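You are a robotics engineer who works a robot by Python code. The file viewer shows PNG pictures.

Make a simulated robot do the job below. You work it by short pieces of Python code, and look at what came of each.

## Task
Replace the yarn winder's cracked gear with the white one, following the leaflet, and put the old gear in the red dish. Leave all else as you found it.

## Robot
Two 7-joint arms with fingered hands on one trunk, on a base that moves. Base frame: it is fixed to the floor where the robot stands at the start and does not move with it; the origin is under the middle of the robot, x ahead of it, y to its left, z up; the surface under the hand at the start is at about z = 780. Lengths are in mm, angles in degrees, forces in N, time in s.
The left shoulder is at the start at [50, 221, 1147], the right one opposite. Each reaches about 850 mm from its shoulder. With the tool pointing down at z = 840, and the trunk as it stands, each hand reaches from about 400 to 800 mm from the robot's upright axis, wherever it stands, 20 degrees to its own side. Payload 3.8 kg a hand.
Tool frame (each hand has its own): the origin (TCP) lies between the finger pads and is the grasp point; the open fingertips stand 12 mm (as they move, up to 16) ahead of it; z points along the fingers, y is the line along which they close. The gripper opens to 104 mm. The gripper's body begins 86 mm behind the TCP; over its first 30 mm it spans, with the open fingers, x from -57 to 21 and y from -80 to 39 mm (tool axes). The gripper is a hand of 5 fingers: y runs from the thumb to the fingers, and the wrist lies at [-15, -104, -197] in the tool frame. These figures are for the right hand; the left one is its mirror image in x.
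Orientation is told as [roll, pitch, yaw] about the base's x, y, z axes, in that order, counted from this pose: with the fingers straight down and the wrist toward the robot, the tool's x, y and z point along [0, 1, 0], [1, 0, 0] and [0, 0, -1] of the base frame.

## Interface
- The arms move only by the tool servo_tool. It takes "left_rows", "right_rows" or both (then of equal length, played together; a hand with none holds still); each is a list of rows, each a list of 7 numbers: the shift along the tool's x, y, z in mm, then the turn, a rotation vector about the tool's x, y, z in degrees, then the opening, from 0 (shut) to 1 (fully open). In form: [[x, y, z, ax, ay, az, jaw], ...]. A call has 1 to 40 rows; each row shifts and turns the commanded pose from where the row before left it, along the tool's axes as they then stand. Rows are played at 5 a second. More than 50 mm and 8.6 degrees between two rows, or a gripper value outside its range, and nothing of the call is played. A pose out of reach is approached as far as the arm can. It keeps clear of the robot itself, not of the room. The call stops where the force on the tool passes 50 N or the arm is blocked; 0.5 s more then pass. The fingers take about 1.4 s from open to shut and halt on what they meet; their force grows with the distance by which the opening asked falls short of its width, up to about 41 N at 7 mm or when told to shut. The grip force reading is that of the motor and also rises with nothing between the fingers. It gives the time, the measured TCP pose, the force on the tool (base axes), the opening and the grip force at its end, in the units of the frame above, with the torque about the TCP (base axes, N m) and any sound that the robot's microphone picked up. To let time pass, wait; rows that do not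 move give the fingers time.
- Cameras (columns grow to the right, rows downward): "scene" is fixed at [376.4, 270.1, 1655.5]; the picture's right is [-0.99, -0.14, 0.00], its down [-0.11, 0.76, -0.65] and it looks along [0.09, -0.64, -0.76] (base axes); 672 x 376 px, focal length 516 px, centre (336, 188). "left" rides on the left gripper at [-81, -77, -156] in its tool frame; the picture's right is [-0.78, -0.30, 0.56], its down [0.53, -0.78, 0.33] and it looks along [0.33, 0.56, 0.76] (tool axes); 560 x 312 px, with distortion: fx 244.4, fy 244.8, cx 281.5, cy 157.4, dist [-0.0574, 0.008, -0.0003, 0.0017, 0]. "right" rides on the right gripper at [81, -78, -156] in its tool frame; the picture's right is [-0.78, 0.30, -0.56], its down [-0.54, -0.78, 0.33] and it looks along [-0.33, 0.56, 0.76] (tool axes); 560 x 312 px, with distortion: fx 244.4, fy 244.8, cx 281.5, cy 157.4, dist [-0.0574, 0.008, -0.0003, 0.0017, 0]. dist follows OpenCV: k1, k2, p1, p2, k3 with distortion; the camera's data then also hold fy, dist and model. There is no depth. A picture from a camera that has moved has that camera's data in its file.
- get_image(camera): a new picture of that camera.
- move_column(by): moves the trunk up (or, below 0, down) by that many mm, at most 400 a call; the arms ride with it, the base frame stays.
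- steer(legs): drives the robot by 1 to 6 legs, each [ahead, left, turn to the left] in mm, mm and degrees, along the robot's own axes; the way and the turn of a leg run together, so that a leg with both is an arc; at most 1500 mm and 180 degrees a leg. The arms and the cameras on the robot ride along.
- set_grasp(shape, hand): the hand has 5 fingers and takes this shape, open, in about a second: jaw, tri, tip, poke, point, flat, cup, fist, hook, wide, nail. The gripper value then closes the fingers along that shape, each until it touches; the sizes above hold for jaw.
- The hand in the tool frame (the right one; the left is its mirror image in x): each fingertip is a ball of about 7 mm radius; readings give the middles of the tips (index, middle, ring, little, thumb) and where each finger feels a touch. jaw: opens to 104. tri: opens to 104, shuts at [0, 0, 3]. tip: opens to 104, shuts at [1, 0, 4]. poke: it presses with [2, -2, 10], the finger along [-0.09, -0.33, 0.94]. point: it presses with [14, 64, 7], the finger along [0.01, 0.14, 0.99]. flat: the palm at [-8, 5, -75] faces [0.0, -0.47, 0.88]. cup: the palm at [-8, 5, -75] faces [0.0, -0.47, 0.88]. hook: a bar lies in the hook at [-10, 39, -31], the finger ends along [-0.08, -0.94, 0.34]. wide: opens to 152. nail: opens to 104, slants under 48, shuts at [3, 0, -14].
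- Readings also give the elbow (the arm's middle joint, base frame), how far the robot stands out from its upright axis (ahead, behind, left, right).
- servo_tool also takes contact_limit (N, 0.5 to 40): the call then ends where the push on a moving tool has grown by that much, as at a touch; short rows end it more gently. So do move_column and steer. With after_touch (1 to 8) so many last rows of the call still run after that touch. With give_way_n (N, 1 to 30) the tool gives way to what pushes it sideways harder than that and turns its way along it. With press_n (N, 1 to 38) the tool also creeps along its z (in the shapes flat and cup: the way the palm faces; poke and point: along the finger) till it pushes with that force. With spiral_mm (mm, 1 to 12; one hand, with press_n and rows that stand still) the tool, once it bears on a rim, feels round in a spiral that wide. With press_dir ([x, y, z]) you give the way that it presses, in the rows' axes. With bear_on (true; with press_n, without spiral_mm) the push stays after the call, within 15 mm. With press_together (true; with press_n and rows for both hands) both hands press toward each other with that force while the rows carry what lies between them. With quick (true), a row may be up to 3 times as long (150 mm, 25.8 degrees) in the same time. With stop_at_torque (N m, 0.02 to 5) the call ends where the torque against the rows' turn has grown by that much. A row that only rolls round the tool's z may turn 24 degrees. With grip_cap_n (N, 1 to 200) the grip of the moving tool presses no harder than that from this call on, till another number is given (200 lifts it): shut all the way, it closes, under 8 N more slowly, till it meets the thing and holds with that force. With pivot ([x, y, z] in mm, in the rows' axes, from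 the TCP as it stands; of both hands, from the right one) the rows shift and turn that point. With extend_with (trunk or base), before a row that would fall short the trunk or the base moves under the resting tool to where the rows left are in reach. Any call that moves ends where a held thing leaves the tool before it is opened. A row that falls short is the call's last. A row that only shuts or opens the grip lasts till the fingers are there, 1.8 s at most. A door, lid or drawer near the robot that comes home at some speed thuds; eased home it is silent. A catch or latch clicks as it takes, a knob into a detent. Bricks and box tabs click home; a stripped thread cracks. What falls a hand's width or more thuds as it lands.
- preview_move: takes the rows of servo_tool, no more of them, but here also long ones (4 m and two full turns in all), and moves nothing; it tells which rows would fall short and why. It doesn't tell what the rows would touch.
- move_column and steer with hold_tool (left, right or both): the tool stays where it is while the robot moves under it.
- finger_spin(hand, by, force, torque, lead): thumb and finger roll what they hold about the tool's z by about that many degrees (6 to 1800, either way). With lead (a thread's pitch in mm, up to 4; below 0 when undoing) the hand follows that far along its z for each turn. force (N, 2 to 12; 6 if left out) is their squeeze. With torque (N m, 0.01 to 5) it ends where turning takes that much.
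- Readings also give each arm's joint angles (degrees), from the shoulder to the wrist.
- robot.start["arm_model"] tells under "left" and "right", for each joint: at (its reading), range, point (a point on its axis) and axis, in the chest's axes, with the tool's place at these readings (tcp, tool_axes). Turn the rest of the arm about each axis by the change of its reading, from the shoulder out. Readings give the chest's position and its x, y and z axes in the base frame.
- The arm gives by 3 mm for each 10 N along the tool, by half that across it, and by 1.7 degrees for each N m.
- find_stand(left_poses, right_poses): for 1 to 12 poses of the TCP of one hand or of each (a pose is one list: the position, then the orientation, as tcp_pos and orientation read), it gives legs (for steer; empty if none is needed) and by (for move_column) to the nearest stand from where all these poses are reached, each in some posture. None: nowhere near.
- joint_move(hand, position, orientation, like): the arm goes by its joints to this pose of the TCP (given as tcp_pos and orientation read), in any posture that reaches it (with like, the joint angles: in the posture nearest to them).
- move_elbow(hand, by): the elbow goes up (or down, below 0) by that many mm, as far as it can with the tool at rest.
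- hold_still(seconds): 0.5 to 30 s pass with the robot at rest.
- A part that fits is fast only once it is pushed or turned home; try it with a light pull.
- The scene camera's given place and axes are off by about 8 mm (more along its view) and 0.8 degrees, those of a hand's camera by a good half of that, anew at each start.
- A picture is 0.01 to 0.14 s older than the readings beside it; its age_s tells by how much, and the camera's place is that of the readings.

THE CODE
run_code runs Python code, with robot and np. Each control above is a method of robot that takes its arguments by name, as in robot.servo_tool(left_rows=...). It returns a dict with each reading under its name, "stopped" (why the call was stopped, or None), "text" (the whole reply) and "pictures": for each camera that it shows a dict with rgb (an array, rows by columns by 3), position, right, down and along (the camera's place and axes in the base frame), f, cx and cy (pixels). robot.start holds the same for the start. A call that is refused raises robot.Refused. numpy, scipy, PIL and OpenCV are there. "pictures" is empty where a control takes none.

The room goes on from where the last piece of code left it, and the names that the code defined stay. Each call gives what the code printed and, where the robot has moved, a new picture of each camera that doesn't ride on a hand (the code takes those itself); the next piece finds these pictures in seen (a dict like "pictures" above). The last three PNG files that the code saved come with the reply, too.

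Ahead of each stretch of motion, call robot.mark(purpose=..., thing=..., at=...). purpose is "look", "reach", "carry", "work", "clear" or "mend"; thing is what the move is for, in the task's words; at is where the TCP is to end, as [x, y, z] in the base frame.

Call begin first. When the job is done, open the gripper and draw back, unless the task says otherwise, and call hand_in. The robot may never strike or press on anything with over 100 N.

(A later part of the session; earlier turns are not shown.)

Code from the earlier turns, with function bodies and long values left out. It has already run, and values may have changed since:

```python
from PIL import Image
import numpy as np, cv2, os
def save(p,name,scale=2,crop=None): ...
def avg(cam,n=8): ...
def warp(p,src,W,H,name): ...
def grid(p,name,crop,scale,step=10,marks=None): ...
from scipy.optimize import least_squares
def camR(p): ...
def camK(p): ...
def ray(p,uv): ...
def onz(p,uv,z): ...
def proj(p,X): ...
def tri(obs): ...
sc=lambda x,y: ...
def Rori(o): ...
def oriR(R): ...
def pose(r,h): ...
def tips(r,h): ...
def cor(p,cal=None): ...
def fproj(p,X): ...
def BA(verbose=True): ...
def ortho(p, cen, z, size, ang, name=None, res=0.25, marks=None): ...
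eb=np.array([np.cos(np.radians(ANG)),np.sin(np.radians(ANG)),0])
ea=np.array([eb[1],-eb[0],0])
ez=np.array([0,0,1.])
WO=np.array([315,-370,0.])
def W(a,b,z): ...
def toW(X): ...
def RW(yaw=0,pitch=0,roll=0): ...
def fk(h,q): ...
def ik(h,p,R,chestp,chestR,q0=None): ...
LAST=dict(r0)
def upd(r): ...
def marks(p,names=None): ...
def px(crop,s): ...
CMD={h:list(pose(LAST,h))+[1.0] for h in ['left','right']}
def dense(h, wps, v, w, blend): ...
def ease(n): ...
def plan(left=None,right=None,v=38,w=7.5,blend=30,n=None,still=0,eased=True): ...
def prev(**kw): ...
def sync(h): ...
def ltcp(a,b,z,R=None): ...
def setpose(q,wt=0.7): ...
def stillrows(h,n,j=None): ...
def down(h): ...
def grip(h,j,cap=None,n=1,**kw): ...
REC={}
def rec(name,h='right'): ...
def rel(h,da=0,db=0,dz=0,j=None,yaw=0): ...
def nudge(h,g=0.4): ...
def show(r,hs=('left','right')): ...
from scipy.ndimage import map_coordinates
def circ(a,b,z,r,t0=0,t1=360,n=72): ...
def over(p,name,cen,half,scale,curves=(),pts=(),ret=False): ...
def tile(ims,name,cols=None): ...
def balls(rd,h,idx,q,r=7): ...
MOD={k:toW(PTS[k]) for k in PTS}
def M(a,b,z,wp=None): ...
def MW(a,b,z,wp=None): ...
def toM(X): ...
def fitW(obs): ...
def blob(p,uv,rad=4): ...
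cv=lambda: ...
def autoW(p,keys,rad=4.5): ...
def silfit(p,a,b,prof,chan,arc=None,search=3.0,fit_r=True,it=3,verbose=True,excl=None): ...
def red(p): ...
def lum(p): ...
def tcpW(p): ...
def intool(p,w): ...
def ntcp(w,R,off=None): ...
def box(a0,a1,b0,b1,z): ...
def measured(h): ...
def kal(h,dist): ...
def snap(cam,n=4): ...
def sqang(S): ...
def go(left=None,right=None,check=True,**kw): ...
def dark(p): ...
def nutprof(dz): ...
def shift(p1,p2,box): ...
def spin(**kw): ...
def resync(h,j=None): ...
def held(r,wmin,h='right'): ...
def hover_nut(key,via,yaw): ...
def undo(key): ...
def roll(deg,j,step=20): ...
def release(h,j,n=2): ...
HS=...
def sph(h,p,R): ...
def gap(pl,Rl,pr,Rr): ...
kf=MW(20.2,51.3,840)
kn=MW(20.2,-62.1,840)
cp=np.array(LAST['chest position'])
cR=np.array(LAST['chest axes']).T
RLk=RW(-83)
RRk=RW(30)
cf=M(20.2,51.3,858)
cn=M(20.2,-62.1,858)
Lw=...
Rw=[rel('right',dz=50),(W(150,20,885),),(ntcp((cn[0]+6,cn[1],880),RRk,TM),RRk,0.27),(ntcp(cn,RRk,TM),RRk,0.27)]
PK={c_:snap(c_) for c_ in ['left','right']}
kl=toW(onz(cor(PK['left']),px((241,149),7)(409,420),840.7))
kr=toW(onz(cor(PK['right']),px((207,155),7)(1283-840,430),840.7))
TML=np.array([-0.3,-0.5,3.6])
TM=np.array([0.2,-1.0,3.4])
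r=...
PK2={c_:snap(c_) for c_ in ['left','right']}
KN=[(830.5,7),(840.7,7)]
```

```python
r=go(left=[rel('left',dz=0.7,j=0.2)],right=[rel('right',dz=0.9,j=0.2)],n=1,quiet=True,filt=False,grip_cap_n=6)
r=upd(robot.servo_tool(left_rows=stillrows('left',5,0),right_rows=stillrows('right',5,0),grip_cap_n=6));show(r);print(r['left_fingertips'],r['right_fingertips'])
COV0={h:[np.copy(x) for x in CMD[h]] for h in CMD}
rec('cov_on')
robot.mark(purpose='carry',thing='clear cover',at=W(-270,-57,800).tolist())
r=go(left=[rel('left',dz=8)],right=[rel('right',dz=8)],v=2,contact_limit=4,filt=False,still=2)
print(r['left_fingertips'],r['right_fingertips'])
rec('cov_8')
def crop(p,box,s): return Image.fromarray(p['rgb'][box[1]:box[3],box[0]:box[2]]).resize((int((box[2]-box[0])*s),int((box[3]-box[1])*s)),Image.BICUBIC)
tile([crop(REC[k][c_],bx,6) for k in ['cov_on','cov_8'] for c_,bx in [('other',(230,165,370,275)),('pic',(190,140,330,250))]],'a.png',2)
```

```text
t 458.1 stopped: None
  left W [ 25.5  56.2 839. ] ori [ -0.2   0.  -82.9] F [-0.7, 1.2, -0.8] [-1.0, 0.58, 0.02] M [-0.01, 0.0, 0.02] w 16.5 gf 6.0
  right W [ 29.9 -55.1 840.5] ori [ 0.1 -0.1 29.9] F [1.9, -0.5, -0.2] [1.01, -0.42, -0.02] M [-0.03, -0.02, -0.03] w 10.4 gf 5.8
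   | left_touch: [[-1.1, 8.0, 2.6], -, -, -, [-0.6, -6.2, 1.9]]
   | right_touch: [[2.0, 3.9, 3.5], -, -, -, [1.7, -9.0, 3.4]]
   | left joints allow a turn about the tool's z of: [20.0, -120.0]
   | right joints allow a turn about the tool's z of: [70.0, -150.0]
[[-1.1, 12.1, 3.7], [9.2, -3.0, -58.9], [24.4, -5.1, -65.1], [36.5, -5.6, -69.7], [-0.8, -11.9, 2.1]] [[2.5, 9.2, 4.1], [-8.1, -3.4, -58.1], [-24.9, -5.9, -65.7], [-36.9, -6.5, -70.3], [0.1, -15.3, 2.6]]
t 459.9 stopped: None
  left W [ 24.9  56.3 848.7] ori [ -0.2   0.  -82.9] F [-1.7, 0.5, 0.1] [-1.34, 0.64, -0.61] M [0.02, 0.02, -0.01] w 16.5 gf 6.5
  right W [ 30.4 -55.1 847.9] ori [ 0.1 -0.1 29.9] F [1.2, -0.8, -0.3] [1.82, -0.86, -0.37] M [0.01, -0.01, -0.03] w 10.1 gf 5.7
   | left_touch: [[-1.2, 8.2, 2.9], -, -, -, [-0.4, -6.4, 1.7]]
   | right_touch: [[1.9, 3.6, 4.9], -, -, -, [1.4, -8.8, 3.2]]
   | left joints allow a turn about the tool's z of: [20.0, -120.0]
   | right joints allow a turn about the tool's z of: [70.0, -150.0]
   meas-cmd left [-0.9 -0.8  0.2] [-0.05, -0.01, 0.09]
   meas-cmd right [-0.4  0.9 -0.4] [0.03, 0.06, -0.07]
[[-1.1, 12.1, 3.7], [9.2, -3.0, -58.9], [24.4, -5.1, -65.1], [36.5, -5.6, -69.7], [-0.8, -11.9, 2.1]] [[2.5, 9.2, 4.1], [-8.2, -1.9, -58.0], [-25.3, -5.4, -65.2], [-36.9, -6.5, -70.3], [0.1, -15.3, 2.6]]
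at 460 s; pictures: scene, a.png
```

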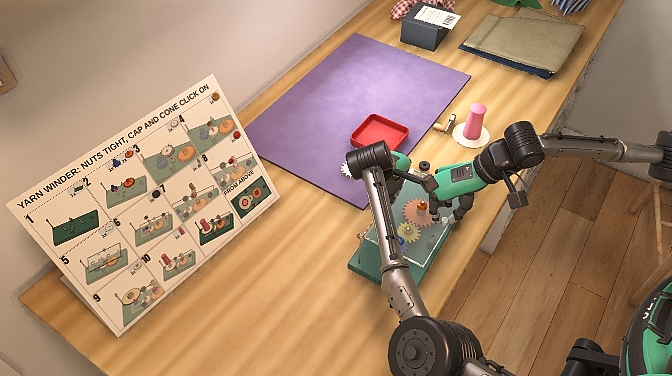

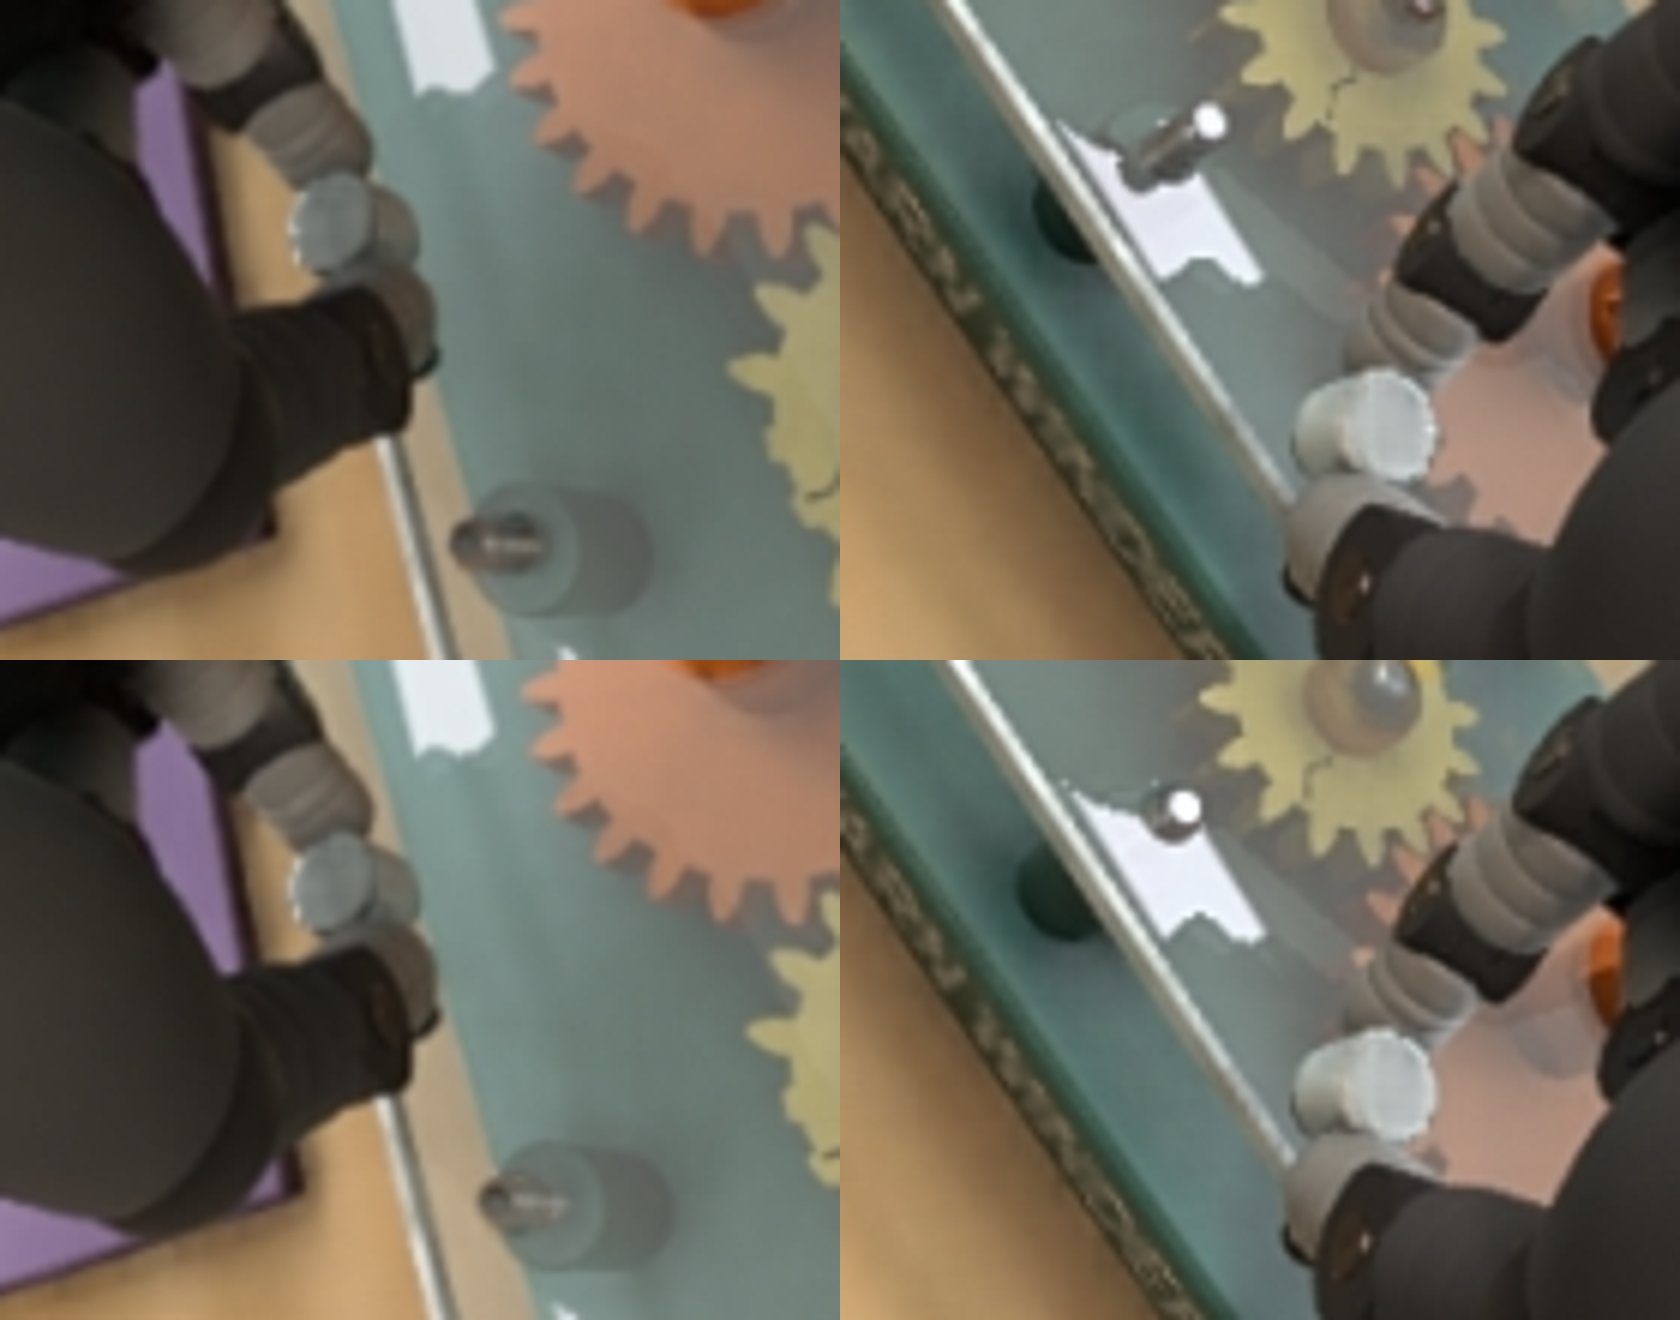

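```python
def both(pts,db_r=0):
    return dict(left=[rel('left',*p) for p in pts],right=[rel('right',p[0],p[1]+db_r,p[2]) for p in pts])
r=go(**both([(0,0,22)],0.6),v=4,contact_limit=4,filt=False)
assert not r.get('stopped')
rec('cov_30')
k=both([(0,0,64),(-290,0,64),(-300,0,30),(-300,0,-60)])
prev(**k,v=22,blend=25)
tile([Image.fromarray(REC['cov_30'][c_]['rgb']).resize((980,546)) for c_ in ['other','pic']],'b.png')
```

```text
t 461.9 stopped: None
  left W [ 24.8  56.1 869.7] ori [ -0.2   0.  -83. ] F [-0.5, 0.1, -0.9]  M [-0.01, -0.03, 0.0] w 16.4 gf 6.0
  right W [ 30.8 -55.4 870.4] ori [ 0.1 -0.1 30. ] F [-0.4, -0.1, 0.4]  M [0.01, 0.0, 0.0] w 10.0 gf 6.5
   | left_touch: [[-1.5, 8.4, 3.3], -, -, -, [-0.2, -6.0, 2.1]]
   | right_touch: [[1.5, 4.3, 4.0], -, -, -, [1.1, -10.6, 3.0]]
   | left joints allow a turn about the tool's z of: [20.0, -120.0]
   | right joints allow a turn about the tool's z of: [70.0, -150.0]
   meas-cmd left [-0.9 -1.  -0.8] [-0.05, -0.01, -0.01]
   meas-cmd right [-0.   0.   0.1] [0.03, 0.06, 0.03]
24 rows: every row is in reach
left fingertips at the last pose, as now bent (base frame): [[478.0, -157.0, 807.0], [492.0, -145.0, 869.0], [508.0, -148.0, 875.0], [520.0, -151.0, 880.0], [485.0, -133.0, 808.0]]
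right fingertips at the last pose, as now bent (base frame): [[388.0, -99.0, 806.0], [378.0, -110.0, 868.0], [376.0, -127.0, 875.0], [376.0, -139.0, 880.0], [364.0, -104.0, 807.0]]
at 462 s; pictures: scene, b.png
```

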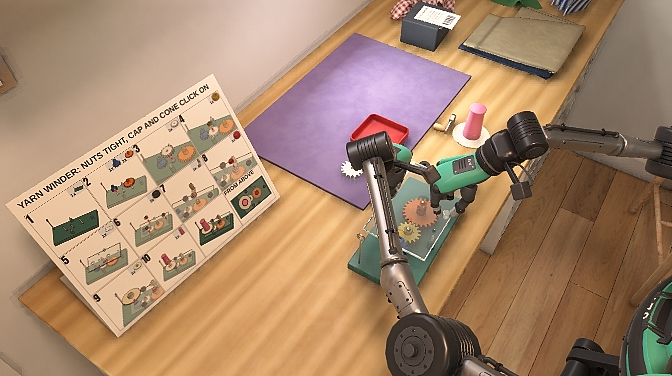

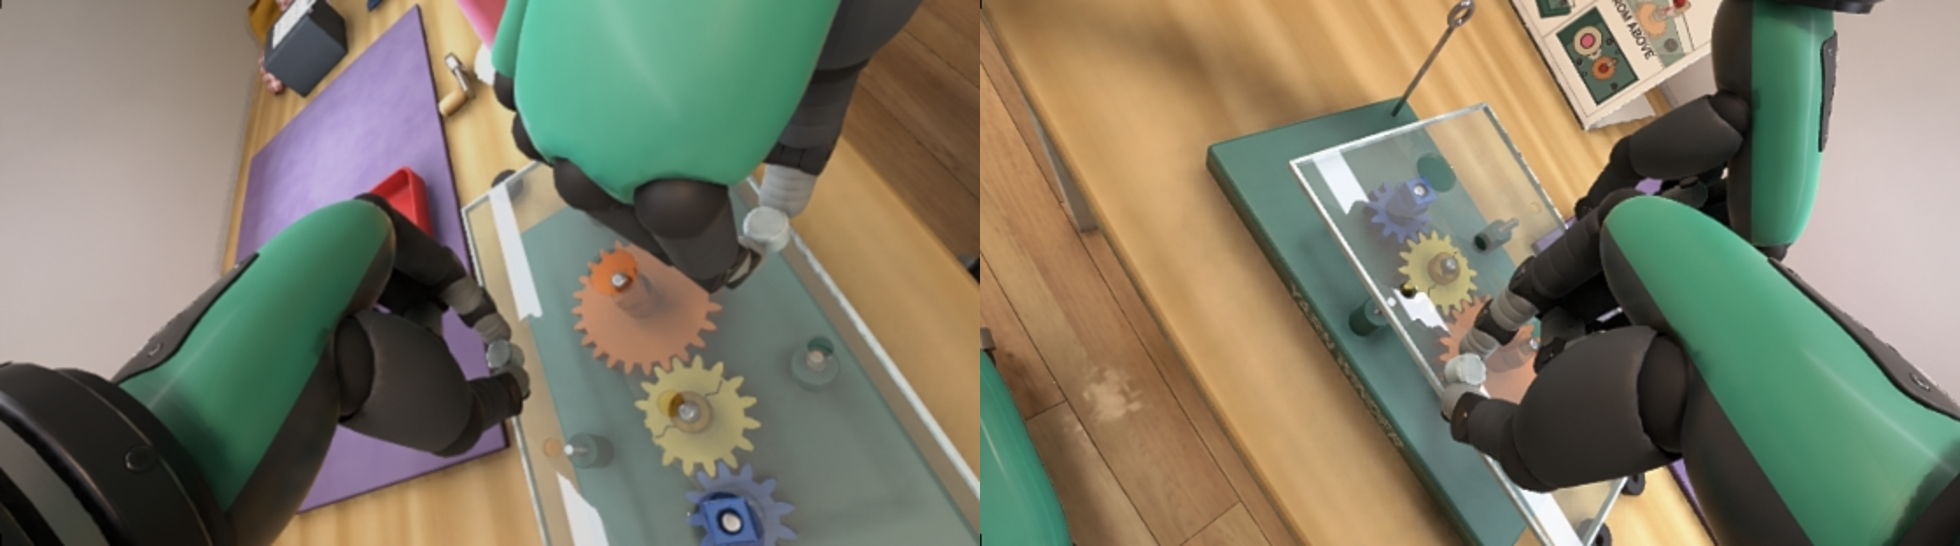

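```python
r=go(**k,v=18,blend=25,filt=False);held(r,5);held(r,5,'left')
rec('cov_over')
r=go(**both([(0,0,-14)]),v=1.5,eased=False,contact_limit=2,filt=False)
print(r['left_fingertips'],r['right_fingertips'])
rec('cov_down')
tile([Image.fromarray(REC['cov_down'][c_]['rgb']).resize((980,546)) for c_ in ['other','pic']],'b.png')
```

```text
t 468.0 stopped: None
  left W [-274.8   55.5  809.6] ori [ -0.3   0.  -82.9] F [-0.2, 0.2, -0.3]  M [-0.07, -0.04, 0.02] w 16.1 gf 5.6
  right W [-269.3  -54.3  811. ] ori [ 0.1  0.  30. ] F [-0.2, -0.9, -0.8]  M [-0.02, -0.01, -0.01] w 8.7 gf 5.5
   | left_touch: [[-1.1, 8.0, 3.4], -, -, -, [-0.6, -6.1, 2.2]]
   | right_touch: [[3.0, 4.0, 3.8], -, -, -, [2.0, -8.5, 1.8]]
   | left joints allow a turn about the tool's z of: [110.0, -130.0]
   | right joints allow a turn about the tool's z of: [60.0, -110.0]
   meas-cmd left [-0.5 -1.6 -0.9] [-0.15, -0.02, 0.09]
   meas-cmd right [-0.1  1.1  0.7] [-0.05, 0.01, 0.03]
t 470.6 stopped: stopped in row 10 (left hand): the force on the tool changed by as much as was asked; the commanded pose now lies on the row's line, as far along as the tool got
  left W [-273.3   56.3  800. ] ori [ -0.2   0.  -83. ] F [-0.4, 0.4, -0.7]  M [0.0, -0.03, -0.01] w 16.4 gf 5.9
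  right W [-270.5  -56.5  799.4] ori [ 0.2 -0.1 29.9] F [1.0, -0.4, -0.1]  M [0.02, -0.02, -0.04] w 8.7 gf 5.8
   | left_touch: [[-0.7, 8.0, 3.1], -, -, -, [-0.7, -5.7, 2.2]]
   | right_touch: [[2.7, 3.6, 4.6], -, -, -, [2.5, -9.4, 2.3]]
   | left joints allow a turn about the tool's z of: [80.0, -120.0]
   | right joints allow a turn about the tool's z of: [60.0, -110.0]
   meas-cmd left [ 1.  -0.8  0. ] [-0.05, -0.01, -0.01]
   meas-cmd right [-1.3 -1.1  0. ] [-0.02, 0.14, -0.07]
[[-1.1, 12.1, 3.7], [8.2, -3.2, -59.2], [24.4, -5.1, -65.1], [36.5, -5.6, -69.7], [-0.4, -11.4, 2.3]] [[0.9, 8.2, 3.7], [-8.3, -2.4, -58.7], [-25.3, -5.4, -65.2], [-36.9, -6.5, -70.3], [-0.2, -15.2, 1.8]]
at 471 s; pictures: scene, b.png
```

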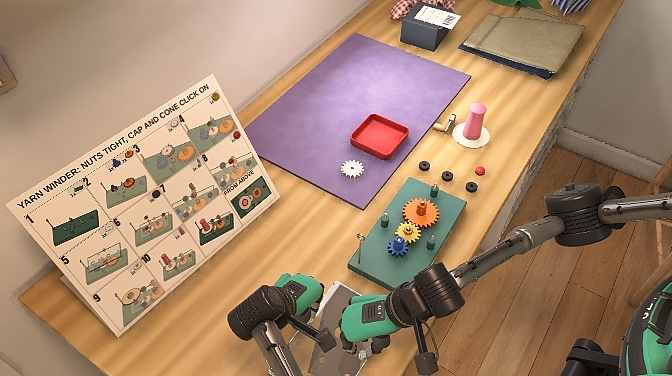

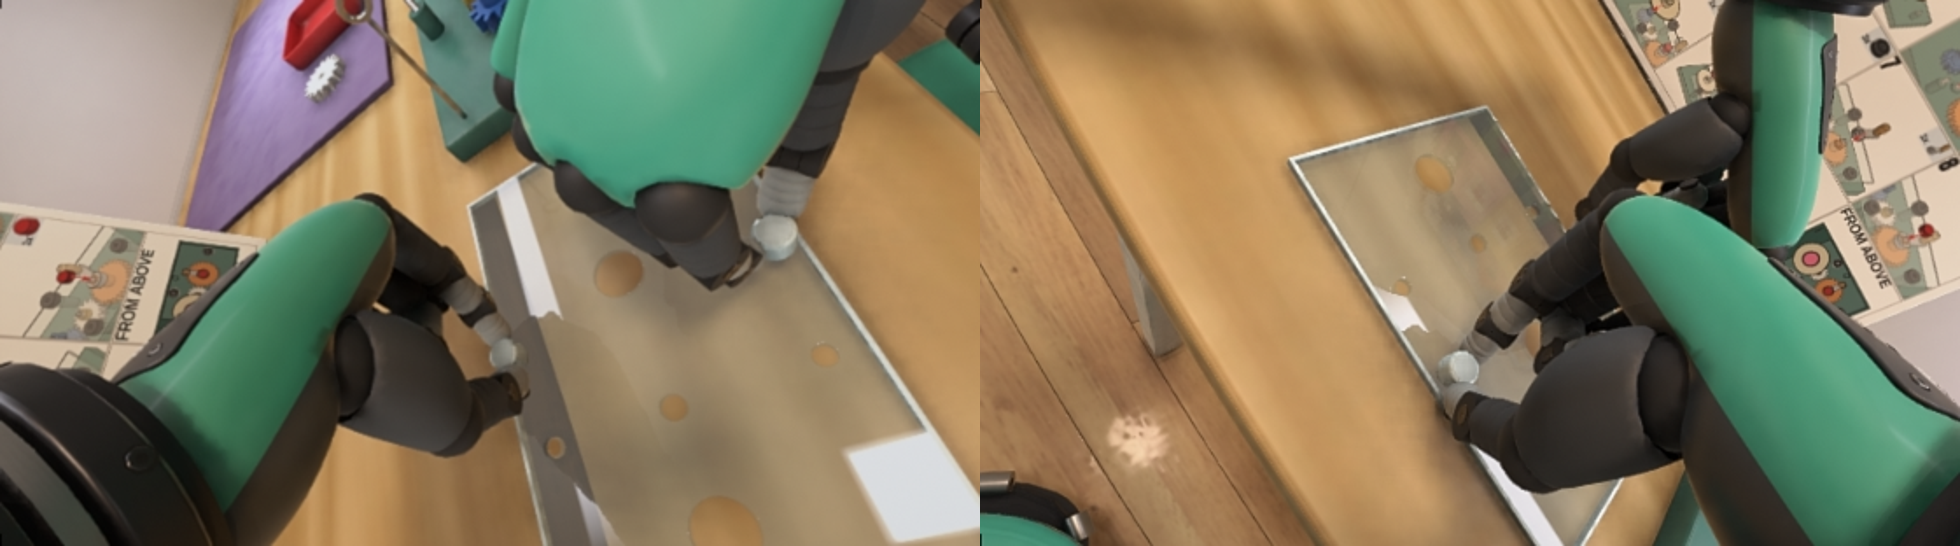

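```python
robot.mark(purpose='clear',thing='clear cover',at=W(60,-10,900).tolist())
r=upd(robot.servo_tool(left_rows=stillrows('left',2,0.25),right_rows=stillrows('right',2,0.25)));show(r)
COV1={h:[np.copy(x) for x in CMD[h]] for h in CMD}
rec('cov_rel')
Lw=[rel('left',dz=40),(W(-262,40,905),RW(-65),0.4)]
Rw=[rel('right',dz=45),(W(-215,-60,925),),(W(-40,-45,935),RW(28),0.45),(W(85,-10,900),RW(45),0.62)]
r=go(left=Lw,right=Rw,v=34,blend=30)
r=upd(robot.set_grasp(shape='nail',hand='left'));CMD['left'][2]=1.0
PL={c_:snap(c_) for c_ in ['scene','right']}
grid(PL['right'],'a.png',(100,40,400,312),5,step=20)
grid(PL['scene'],'s.png',(335,160,485,310),8)
```

```text
t 472.5 stopped: None
  left W [-273.3   56.5  799.6] ori [ -0.2   0.  -83. ] F [0.8, -0.6, -0.3] [-0.05, 0.11, 0.09] M [-0.01, 0.01, 0.04] w 25.6 gf 0.1
  right W [-268.6  -54.8  798.1] ori [ 0.1  0.  30.1] F [-0.4, 0.3, 0.1] [0.19, -0.07, -0.19] M [0.01, -0.01, -0.01] w 24.2 gf 0.0
   | left joints allow a turn about the tool's z of: [80.0, -120.0]
   | right joints allow a turn about the tool's z of: [60.0, -110.0]
t 476.1 stopped: None
  left W [-263.    38.6  903.8] ori [  0.2   0.  -65. ] F [0.2, 0.4, -0.1]  M [0.01, 0.02, 0.02] w 41.7 gf 0.2
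  right W [ 85.2  -9.2 898.9] ori [-0.3 -0.2 44.9] F [-0.5, 0.2, -0.1]  M [0.02, 0.02, -0.02] w 64.1 gf 0.1
   | left joints allow a turn about the tool's z of: [140.0, -190.0]
   | right joints allow a turn about the tool's z of: [90.0, -160.0]
   meas-cmd left [-1.  -1.4 -1.2] [0.18, 0.08, 0.0]
   meas-cmd right [ 0.2  0.8 -1.1] [0.35, -0.07, -0.1]
   est left [-263.1   38.8  904. ]
   est right [ 85.   -9.6 899.4]
at 479 s; pictures: scene, a.png, s.png
```

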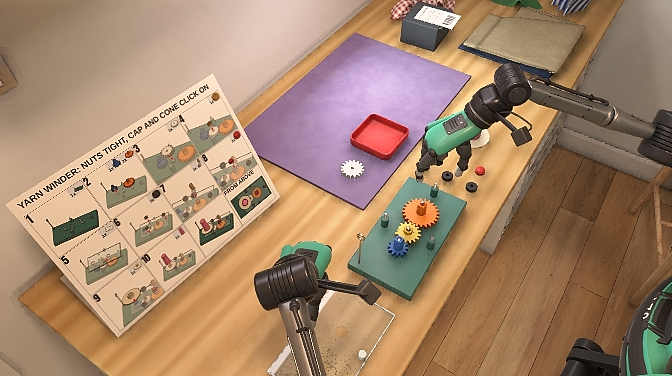

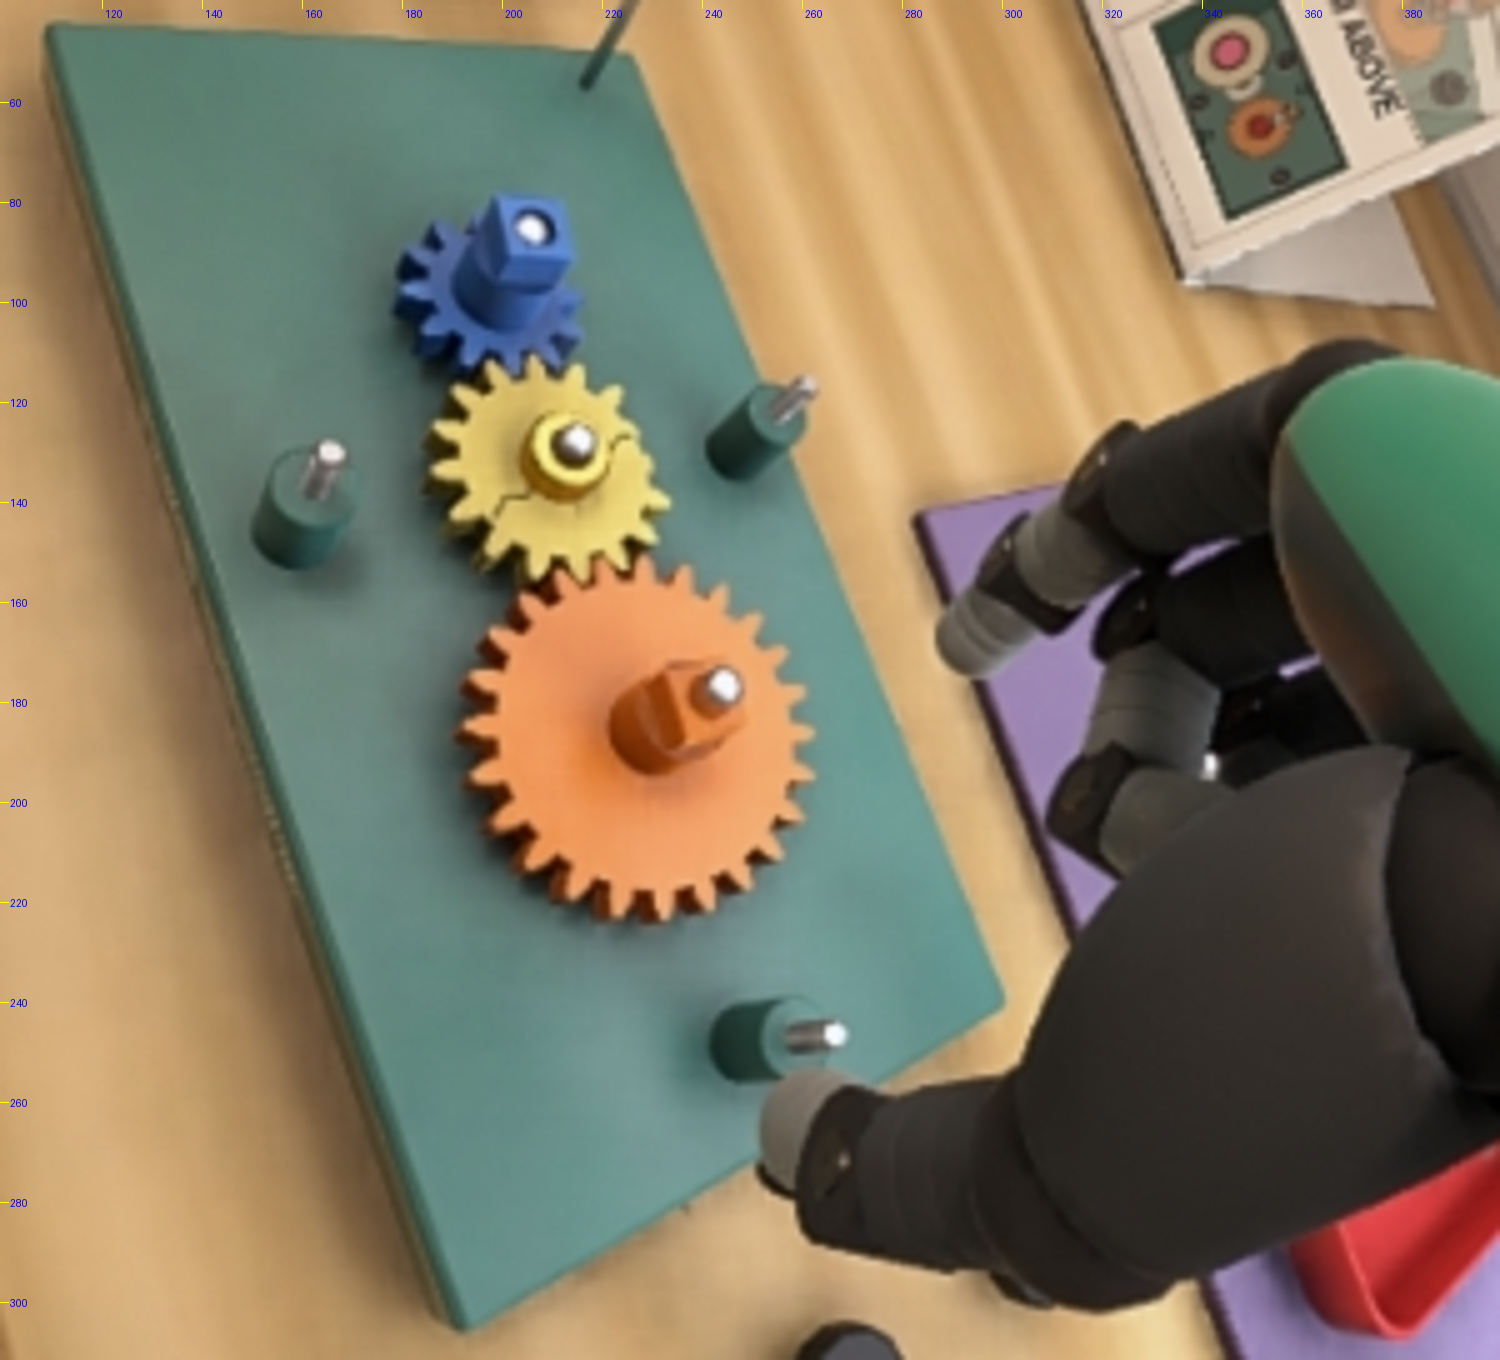

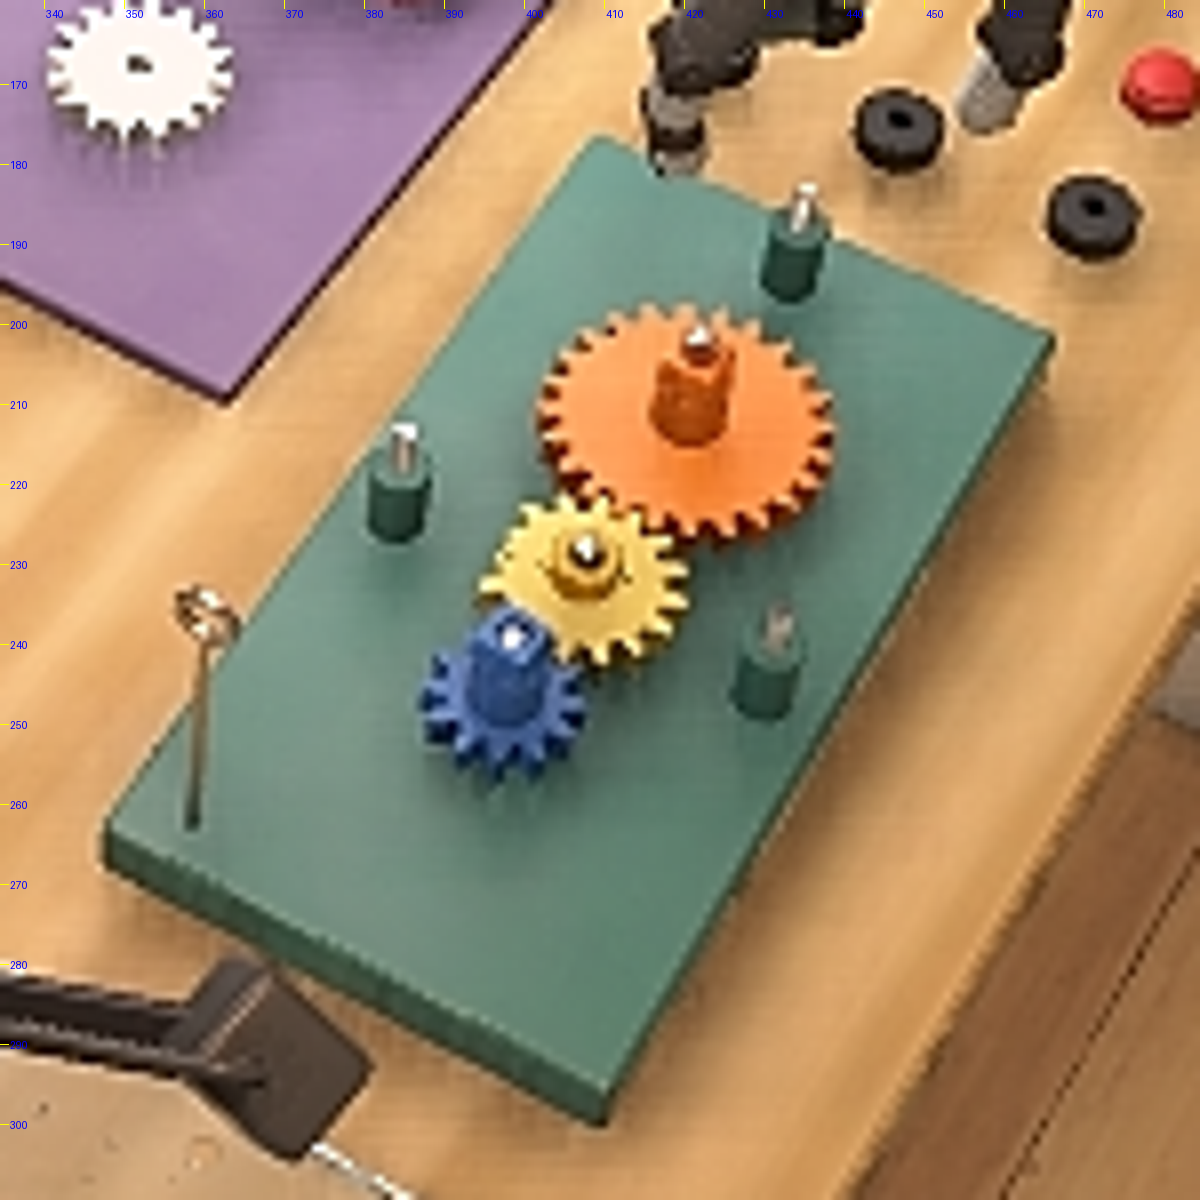

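```python
f=px((100,40),5)
MOD['axle']=np.array([38.6,-5.5,845.])
o=[(PL['right'],k,blob(PL['right'],f(*xy),3.5)) for k,xy in dict(nutA=(806,384),nutB=(330,452),nutC=(835,1034),blue=(531,228),idl=(577,438),axle=(724,685)).items()]
WP=fitW(o)
def phase(p,c,z,N,r0,r1,chan,ex=()):
    q=cor(p);th=np.radians(np.arange(0,360,1.));rr=np.linspace(r0,r1,6)
    X=WO+(c[0]+np.outer(rr,np.cos(th)))[...,None]*ea+(c[1]+np.outer(rr,np.sin(th)))[...,None]*eb+z*ez
    uv=fproj(q,X.reshape(-1,3));v=map_coordinates(chan,[uv[:,1],uv[:,0]],order=1,mode='nearest').reshape(len(rr),-1).mean(0)
    w=np.ones(360)
    for a0,a1 in ex: w[((np.arange(360)-a0)%360)<=((a1-a0)%360)]=0
    from scipy.ndimage import uniform_filter1d
    v=v-uniform_filter1d(v,int(round(360/N)),mode='wrap')
    zc=(w*v*np.exp(1j*N*th)).sum()/w.sum();return round(np.degrees(np.angle(zc))/N,2),round(abs(zc),1)
def gearc(c,z,N,ph,R):
    out=[]
    for k in range(N):
        for dr,da in [(0,0),(-3,2.35/(R-3)),(-3,-2.35/(R-3))]:
            t=np.radians(ph+k*360/N)+da;out.append(W(c[0]+(R+dr)*np.cos(t),c[1]+(R+dr)*np.sin(t),z))
    return np.array(out)
ci=M(*MOD['idl']);cb_=M(*MOD['blue']);co=M(*MOD['axle'])
p=PL['right'];rgb=p['rgb'].astype(float)
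phi=phase(p,ci,811,16,22.5,25.5,rgb[...,1]+rgb[...,0],ex=[(-35,35),(145,215),(60,125)]);pho=phase(p,co,811,24,34.5,37.5,rgb[...,0],ex=[(150,210)]);phb=phase(p,cb_,811,12,16.5,19.5,rgb[...,2],ex=[(-40,40),(90,200)])
print(ci,phi,pho,phb)
over(p,'a.png',(5,0,812),75,9,[gearc(ci,811,16,phi[0],27),gearc(co,811,24,pho[0],39),gearc(cb_,811,12,phb[0],21),circ(ci[0],ci[1],819,9),circ(ci[0],ci[1],811,9)])
NML=np.array([-2.2,-0.35,-14.7]);RLc=RW(-47)
Lw=[(W(-200,5,925),RW(-55),0.3),(W(-70,-5,915),RLc,0.27),(ntcp((ci[0]-5,ci[1],875),RLc,NML),RLc,0.27),(ntcp((ci[0],ci[1],850),RLc,NML),RLc,0.27)]
Rw=[(W(125,-35,895),RW(50),0.62)]
print('gap',gap(Lw[-1][0],RLc,Rw[0][0],Rw[0][1]),gap(Lw[-2][0],RLc,Rw[0][0],Rw[0][1]),gap(Lw[-1][0]-31*ez,RLc,Rw[0][0],Rw[0][1]))
prev(left=Lw,right=Rw,v=28)
```

```text
pose [8.78, 4.12, 2.22] res [[0.3, 0.2], [0.2, -0.3], [0.4, 0.0], [-0.1, -0.2], [-0.4, -0.1], [-0.4, 0.3]]
[-12.7  -2.2 824.6] (np.float64(-4.96), np.float64(82.3)) (np.float64(-0.7), np.float64(36.3)) (np.float64(-4.73), np.float64(19.3))
gap 59.55674025033521 63.01437370962175 67.8107491819044
13 rows: every row is in reach
left fingertips at the last pose, as now bent (base frame): [[337.0, -409.0, 832.0], [327.0, -351.0, 884.0], [342.0, -343.0, 892.0], [352.0, -339.0, 898.0], [302.0, -301.0, 834.0]]
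right fingertips at the last pose, as now bent (base frame): [[266.0, -451.0, 892.0], [231.0, -477.0, 943.0], [235.0, -493.0, 951.0], [239.0, -504.0, 958.0], [194.0, -484.0, 893.0]]
at 482 s; pictures: scene, a.png
```

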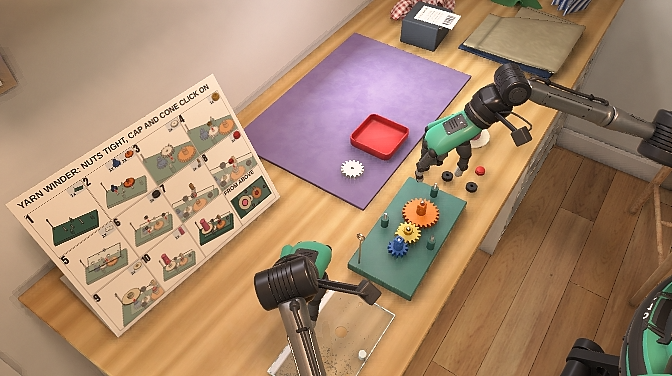

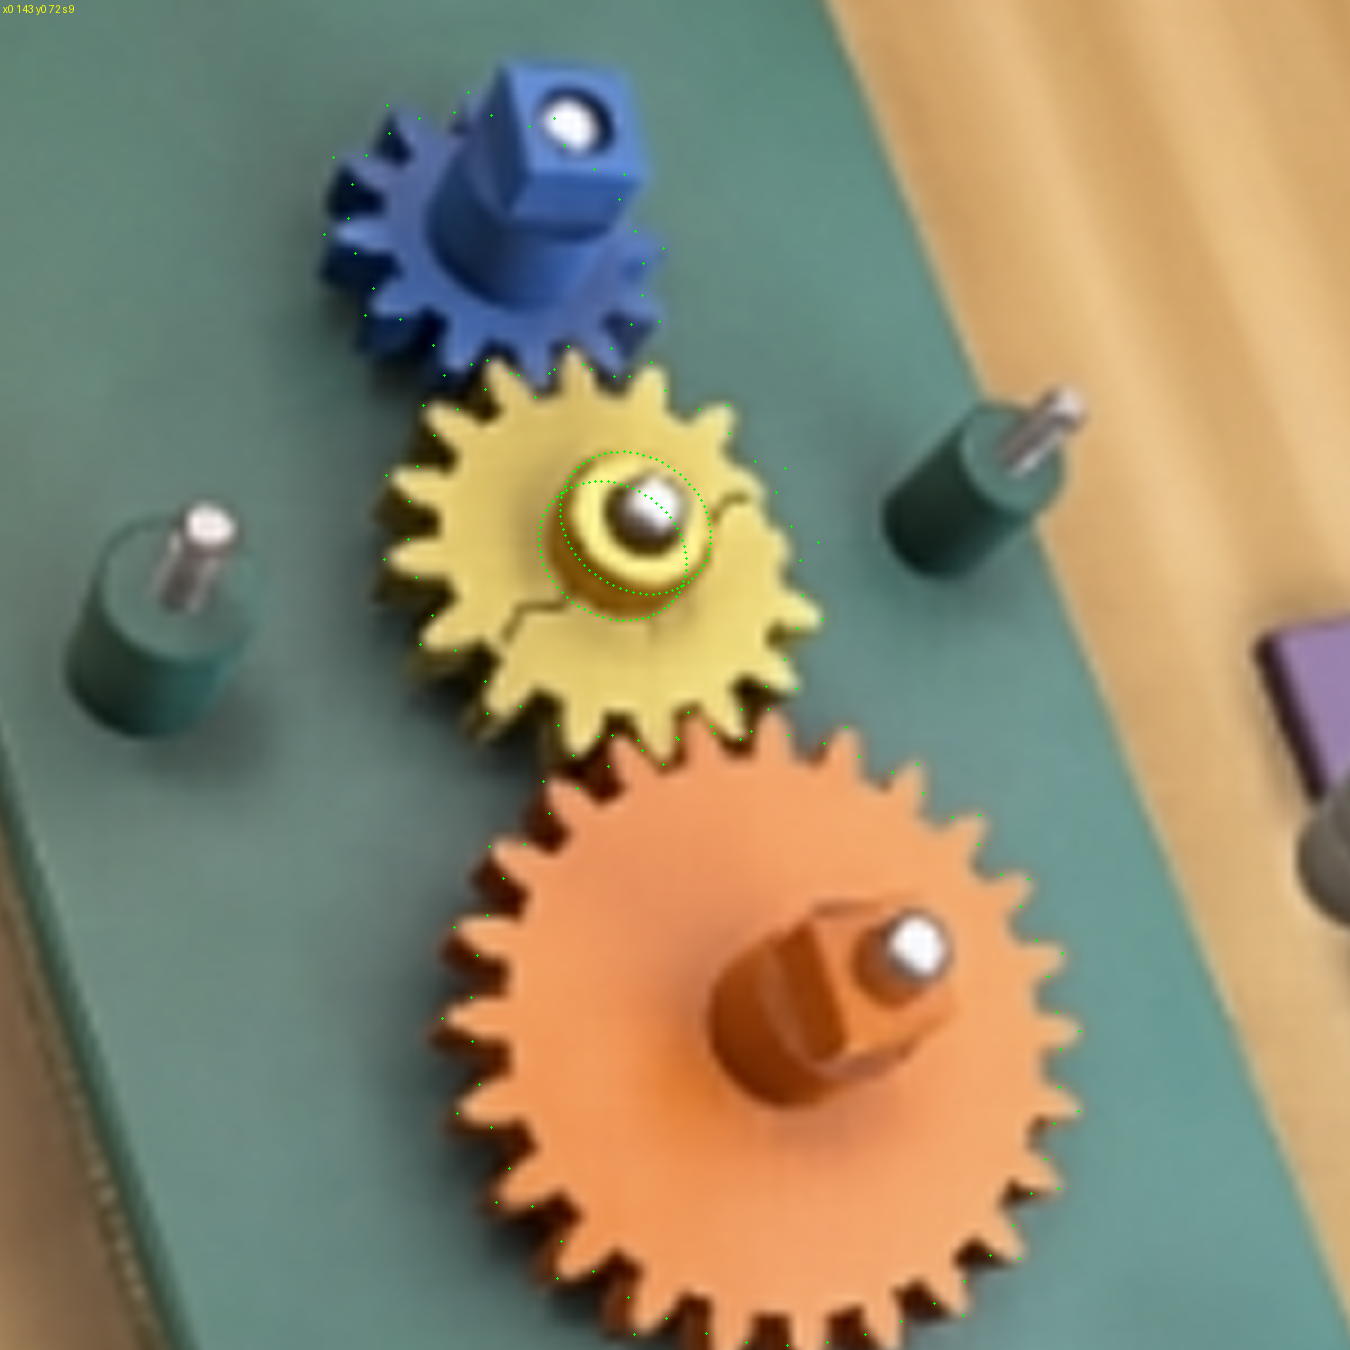

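```python
robot.mark(purpose='reach',thing='brass collar',at=ntcp((ci[0],ci[1],819),RLc,NML).tolist())
r=go(left=Lw,right=Rw,v=28,blend=22,still=1)
print(r['left_fingertips'])
PM={c_:snap(c_) for c_ in ['left','right']}
cvs=[gearc(ci,811,16,phi[0],27),circ(ci[0],ci[1],819,9),circ(ci[0],ci[1],811,9),circ(ci[0],ci[1],824.5,3)]
tile([over(PM[h],None,(ci[0],ci[1],822),55,8,cvs+balls(LAST,'left',[0,4],PM[h],6.7)) for h in PM],'a.png')
```

```text
t 485.1 stopped: None
  left W [-12.3  -1.1 835.9] ori [ -0.3   0.2 -47.3] F [-0.3, 0.6, 0.7]  M [-0.01, 0.0, 0.01] w 28.6 gf 0.1
  right W [124.4 -34.7 896. ] ori [ 0.2  0.4 50.3] F [0.1, 1.5, 1.2]  M [0.03, -0.02, 0.02] w 64.3 gf 0.0
   | left joints allow a turn about the tool's z of: [100.0, -90.0]
   | right joints allow a turn about the tool's z of: [100.0, -160.0]
   meas-cmd left [ 1.6 -0.8  0.6] [-0.36, -0.06, -0.3]
   meas-cmd right [-0.6  0.3  1. ] [-0.41, -0.18, 0.3]
   est left [-12.9  -1.  835.6]
   est right [124.4 -34.9 895.4]
[[-1.8, 21.1, -14.5], [7.6, -4.0, -47.5], [25.4, -7.3, -55.4], [35.5, -7.6, -61.8], [-2.4, -22.8, -14.9]]
at 485 s; pictures: scene, a.png
```

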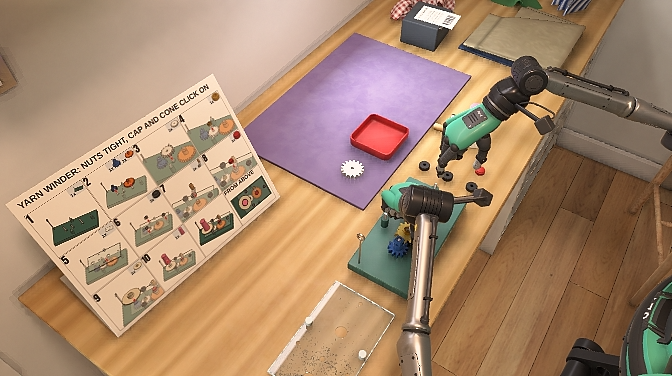

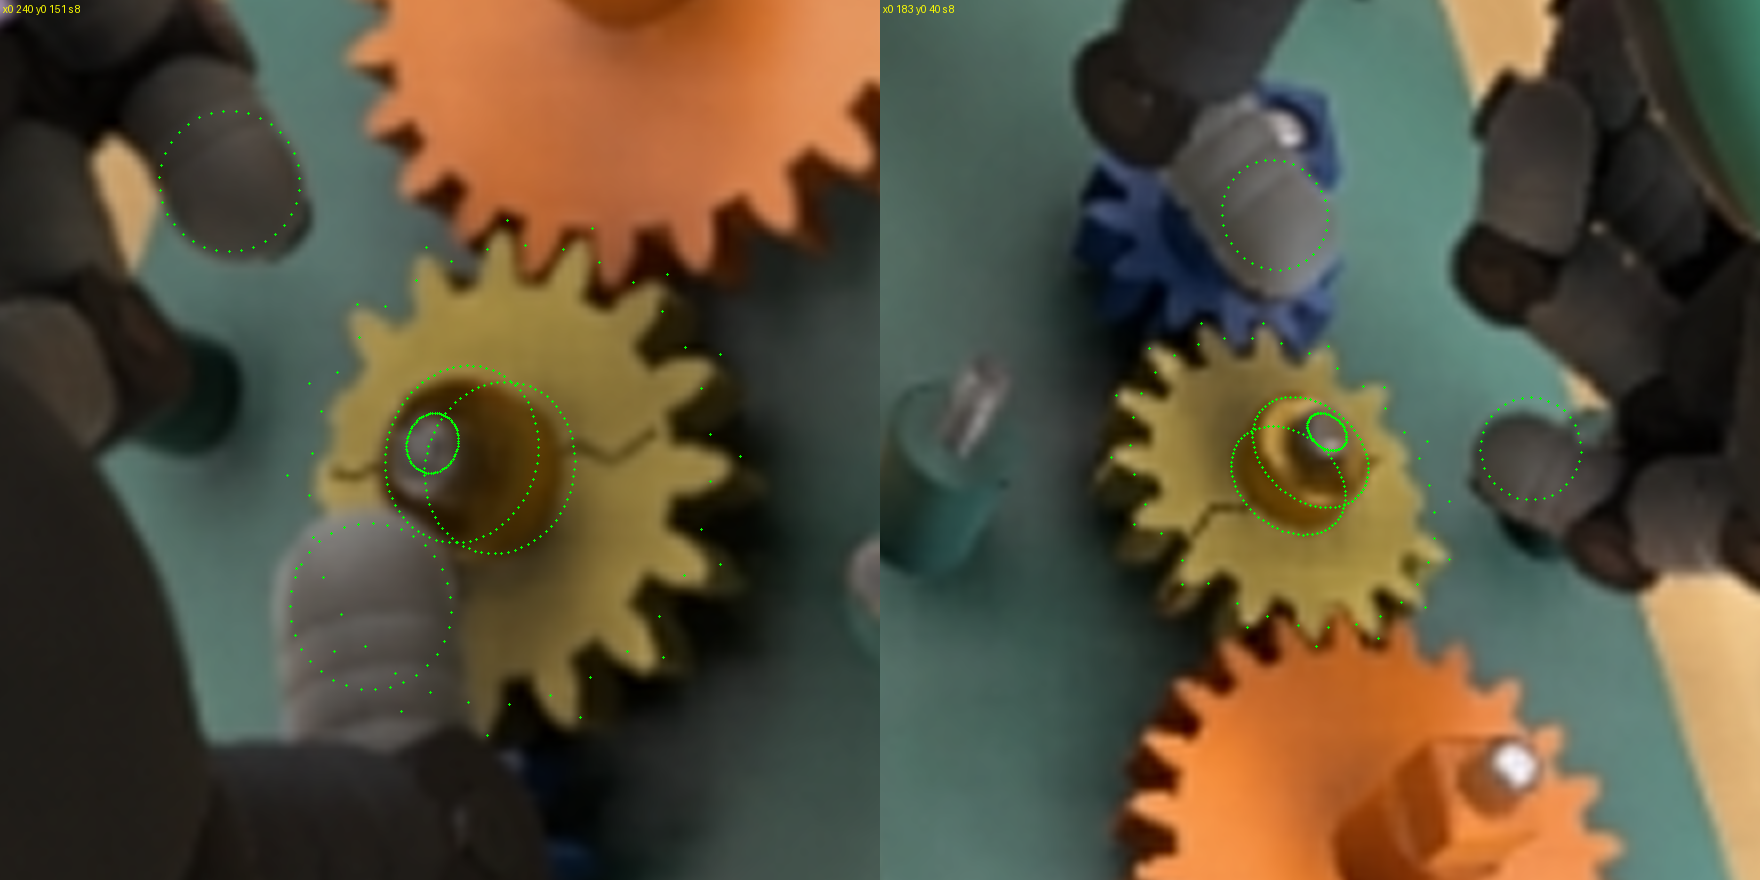

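```python
def gearmask(X,Y,N,ph,R,soft=0.7):
    r=np.hypot(X,Y);th=np.arctan2(Y,X)-np.radians(ph);p=2*np.pi/N
    s=np.abs((th+p/2)%p-p/2)*r
    hw=np.interp(r,[R-7,R-4.5,R-3,R-1.5,R,R+3],[2.75,2.5,2.15,1.55,0.8,-1])
    d=np.maximum(np.minimum(hw-s,R-r),R-6.7-r)
    return 1/(1+np.exp(-d/soft*1.7))
def gearfit(p,c,z,N,ph,R,chan,ex=(),mask=None,fitz=False,verbose=True):
    q=cor(p);th=np.radians(np.arange(0,360,1.));keep=np.ones(360,bool)
    for a0,a1 in ex: keep[((np.arange(360)-a0)%360)<=((a1-a0)%360)]=False
    rr=np.arange(R-9,R+2.1,0.5);X=np.outer(rr,np.cos(th[keep])).ravel()+c[0];Y=np.outer(rr,np.sin(th[keep])).ravel()+c[1]
    uv=fproj(q,WO+np.outer(X,ea)+np.outer(Y,eb)+z*ez);v=map_coordinates(chan,[uv[:,1],uv[:,0]],order=3,mode='nearest')
    dx,dy=(X-c[0])/R,(Y-c[1])/R
    def f(x):
        m=gearmask(X-x[0],Y-x[1],N,x[2],R+x[3]);B=np.c_[np.ones_like(m),dx,dy];A=np.c_[B*m[:,None],B*(1-m[:,None])]
        return (A@np.linalg.lstsq(A,v,rcond=None)[0]-v)/v.std()
    best=min((least_squares(f,[c[0],c[1],ph+d,0],loss='soft_l1',f_scale=0.3,diff_step=None) for d in ([0] if ph is not None and not fitz else [0,120/N,-120/N])),key=lambda s:s.cost)
    if verbose: print('  gear',p['cam'],np.round(best.x,2).tolist(),'rms %.2f'%np.sqrt((best.fun**2).mean()))
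    return best.x
def yel(p): a=p['rgb'].astype(float);return a[...,0]+a[...,1]-a[...,2]
g=gearfit(PM['left'],ci,811,16,phi[0],27,yel(PM['left']),ex=[(-30,30),(70,215)])
g2=gearfit(PM['right'],ci,811,16,phi[0],27,yel(PM['right']),ex=[(-30,30),(70,125),(150,210)])
g3=gearfit(PL['right'],ci,811,16,phi[0],27,yel(PL['right']),ex=[(-30,30),(70,125),(150,210)])
for z in [809,811,813]:
    print(z);gearfit(PM['left'],ci,z,16,phi[0],27,yel(PM['left']),ex=[(-30,30),(70,215)]);gearfit(PM['right'],ci,z,16,phi[0],27,yel(PM['right']),ex=[(-30,30),(70,125),(150,210)])
print(toW(onz(cor(PM['left']),px((240,151),8)(424,447),824.5)),intool(PM['left'],(g[0],g[1],819)))
```

```text
gear left [-13.84, -1.67, -5.29, 0.22] rms 0.24
  gear right [-12.84, -2.31, -5.14, 0.11] rms 0.31
  gear right [-12.52, -1.96, -5.11, 0.09] rms 0.24
809
  gear left [-13.83, -0.47, -5.3, 0.5] rms 0.22
  gear right [-14.09, -1.11, -5.07, 0.38] rms 0.31
811
  gear left [-13.84, -1.67, -5.29, 0.22] rms 0.24
  gear right [-12.84, -2.31, -5.14, 0.11] rms 0.31
813
  gear left [-13.86, -2.9, -5.27, -0.1] rms 0.26
  gear right [-11.6, -3.47, -5.17, -0.04] rms 0.32
[-13.3  -1.4 824.5] [ 0.2 -1.1 16.6]
at 485 s; pictures: none, as the robot has not moved
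```

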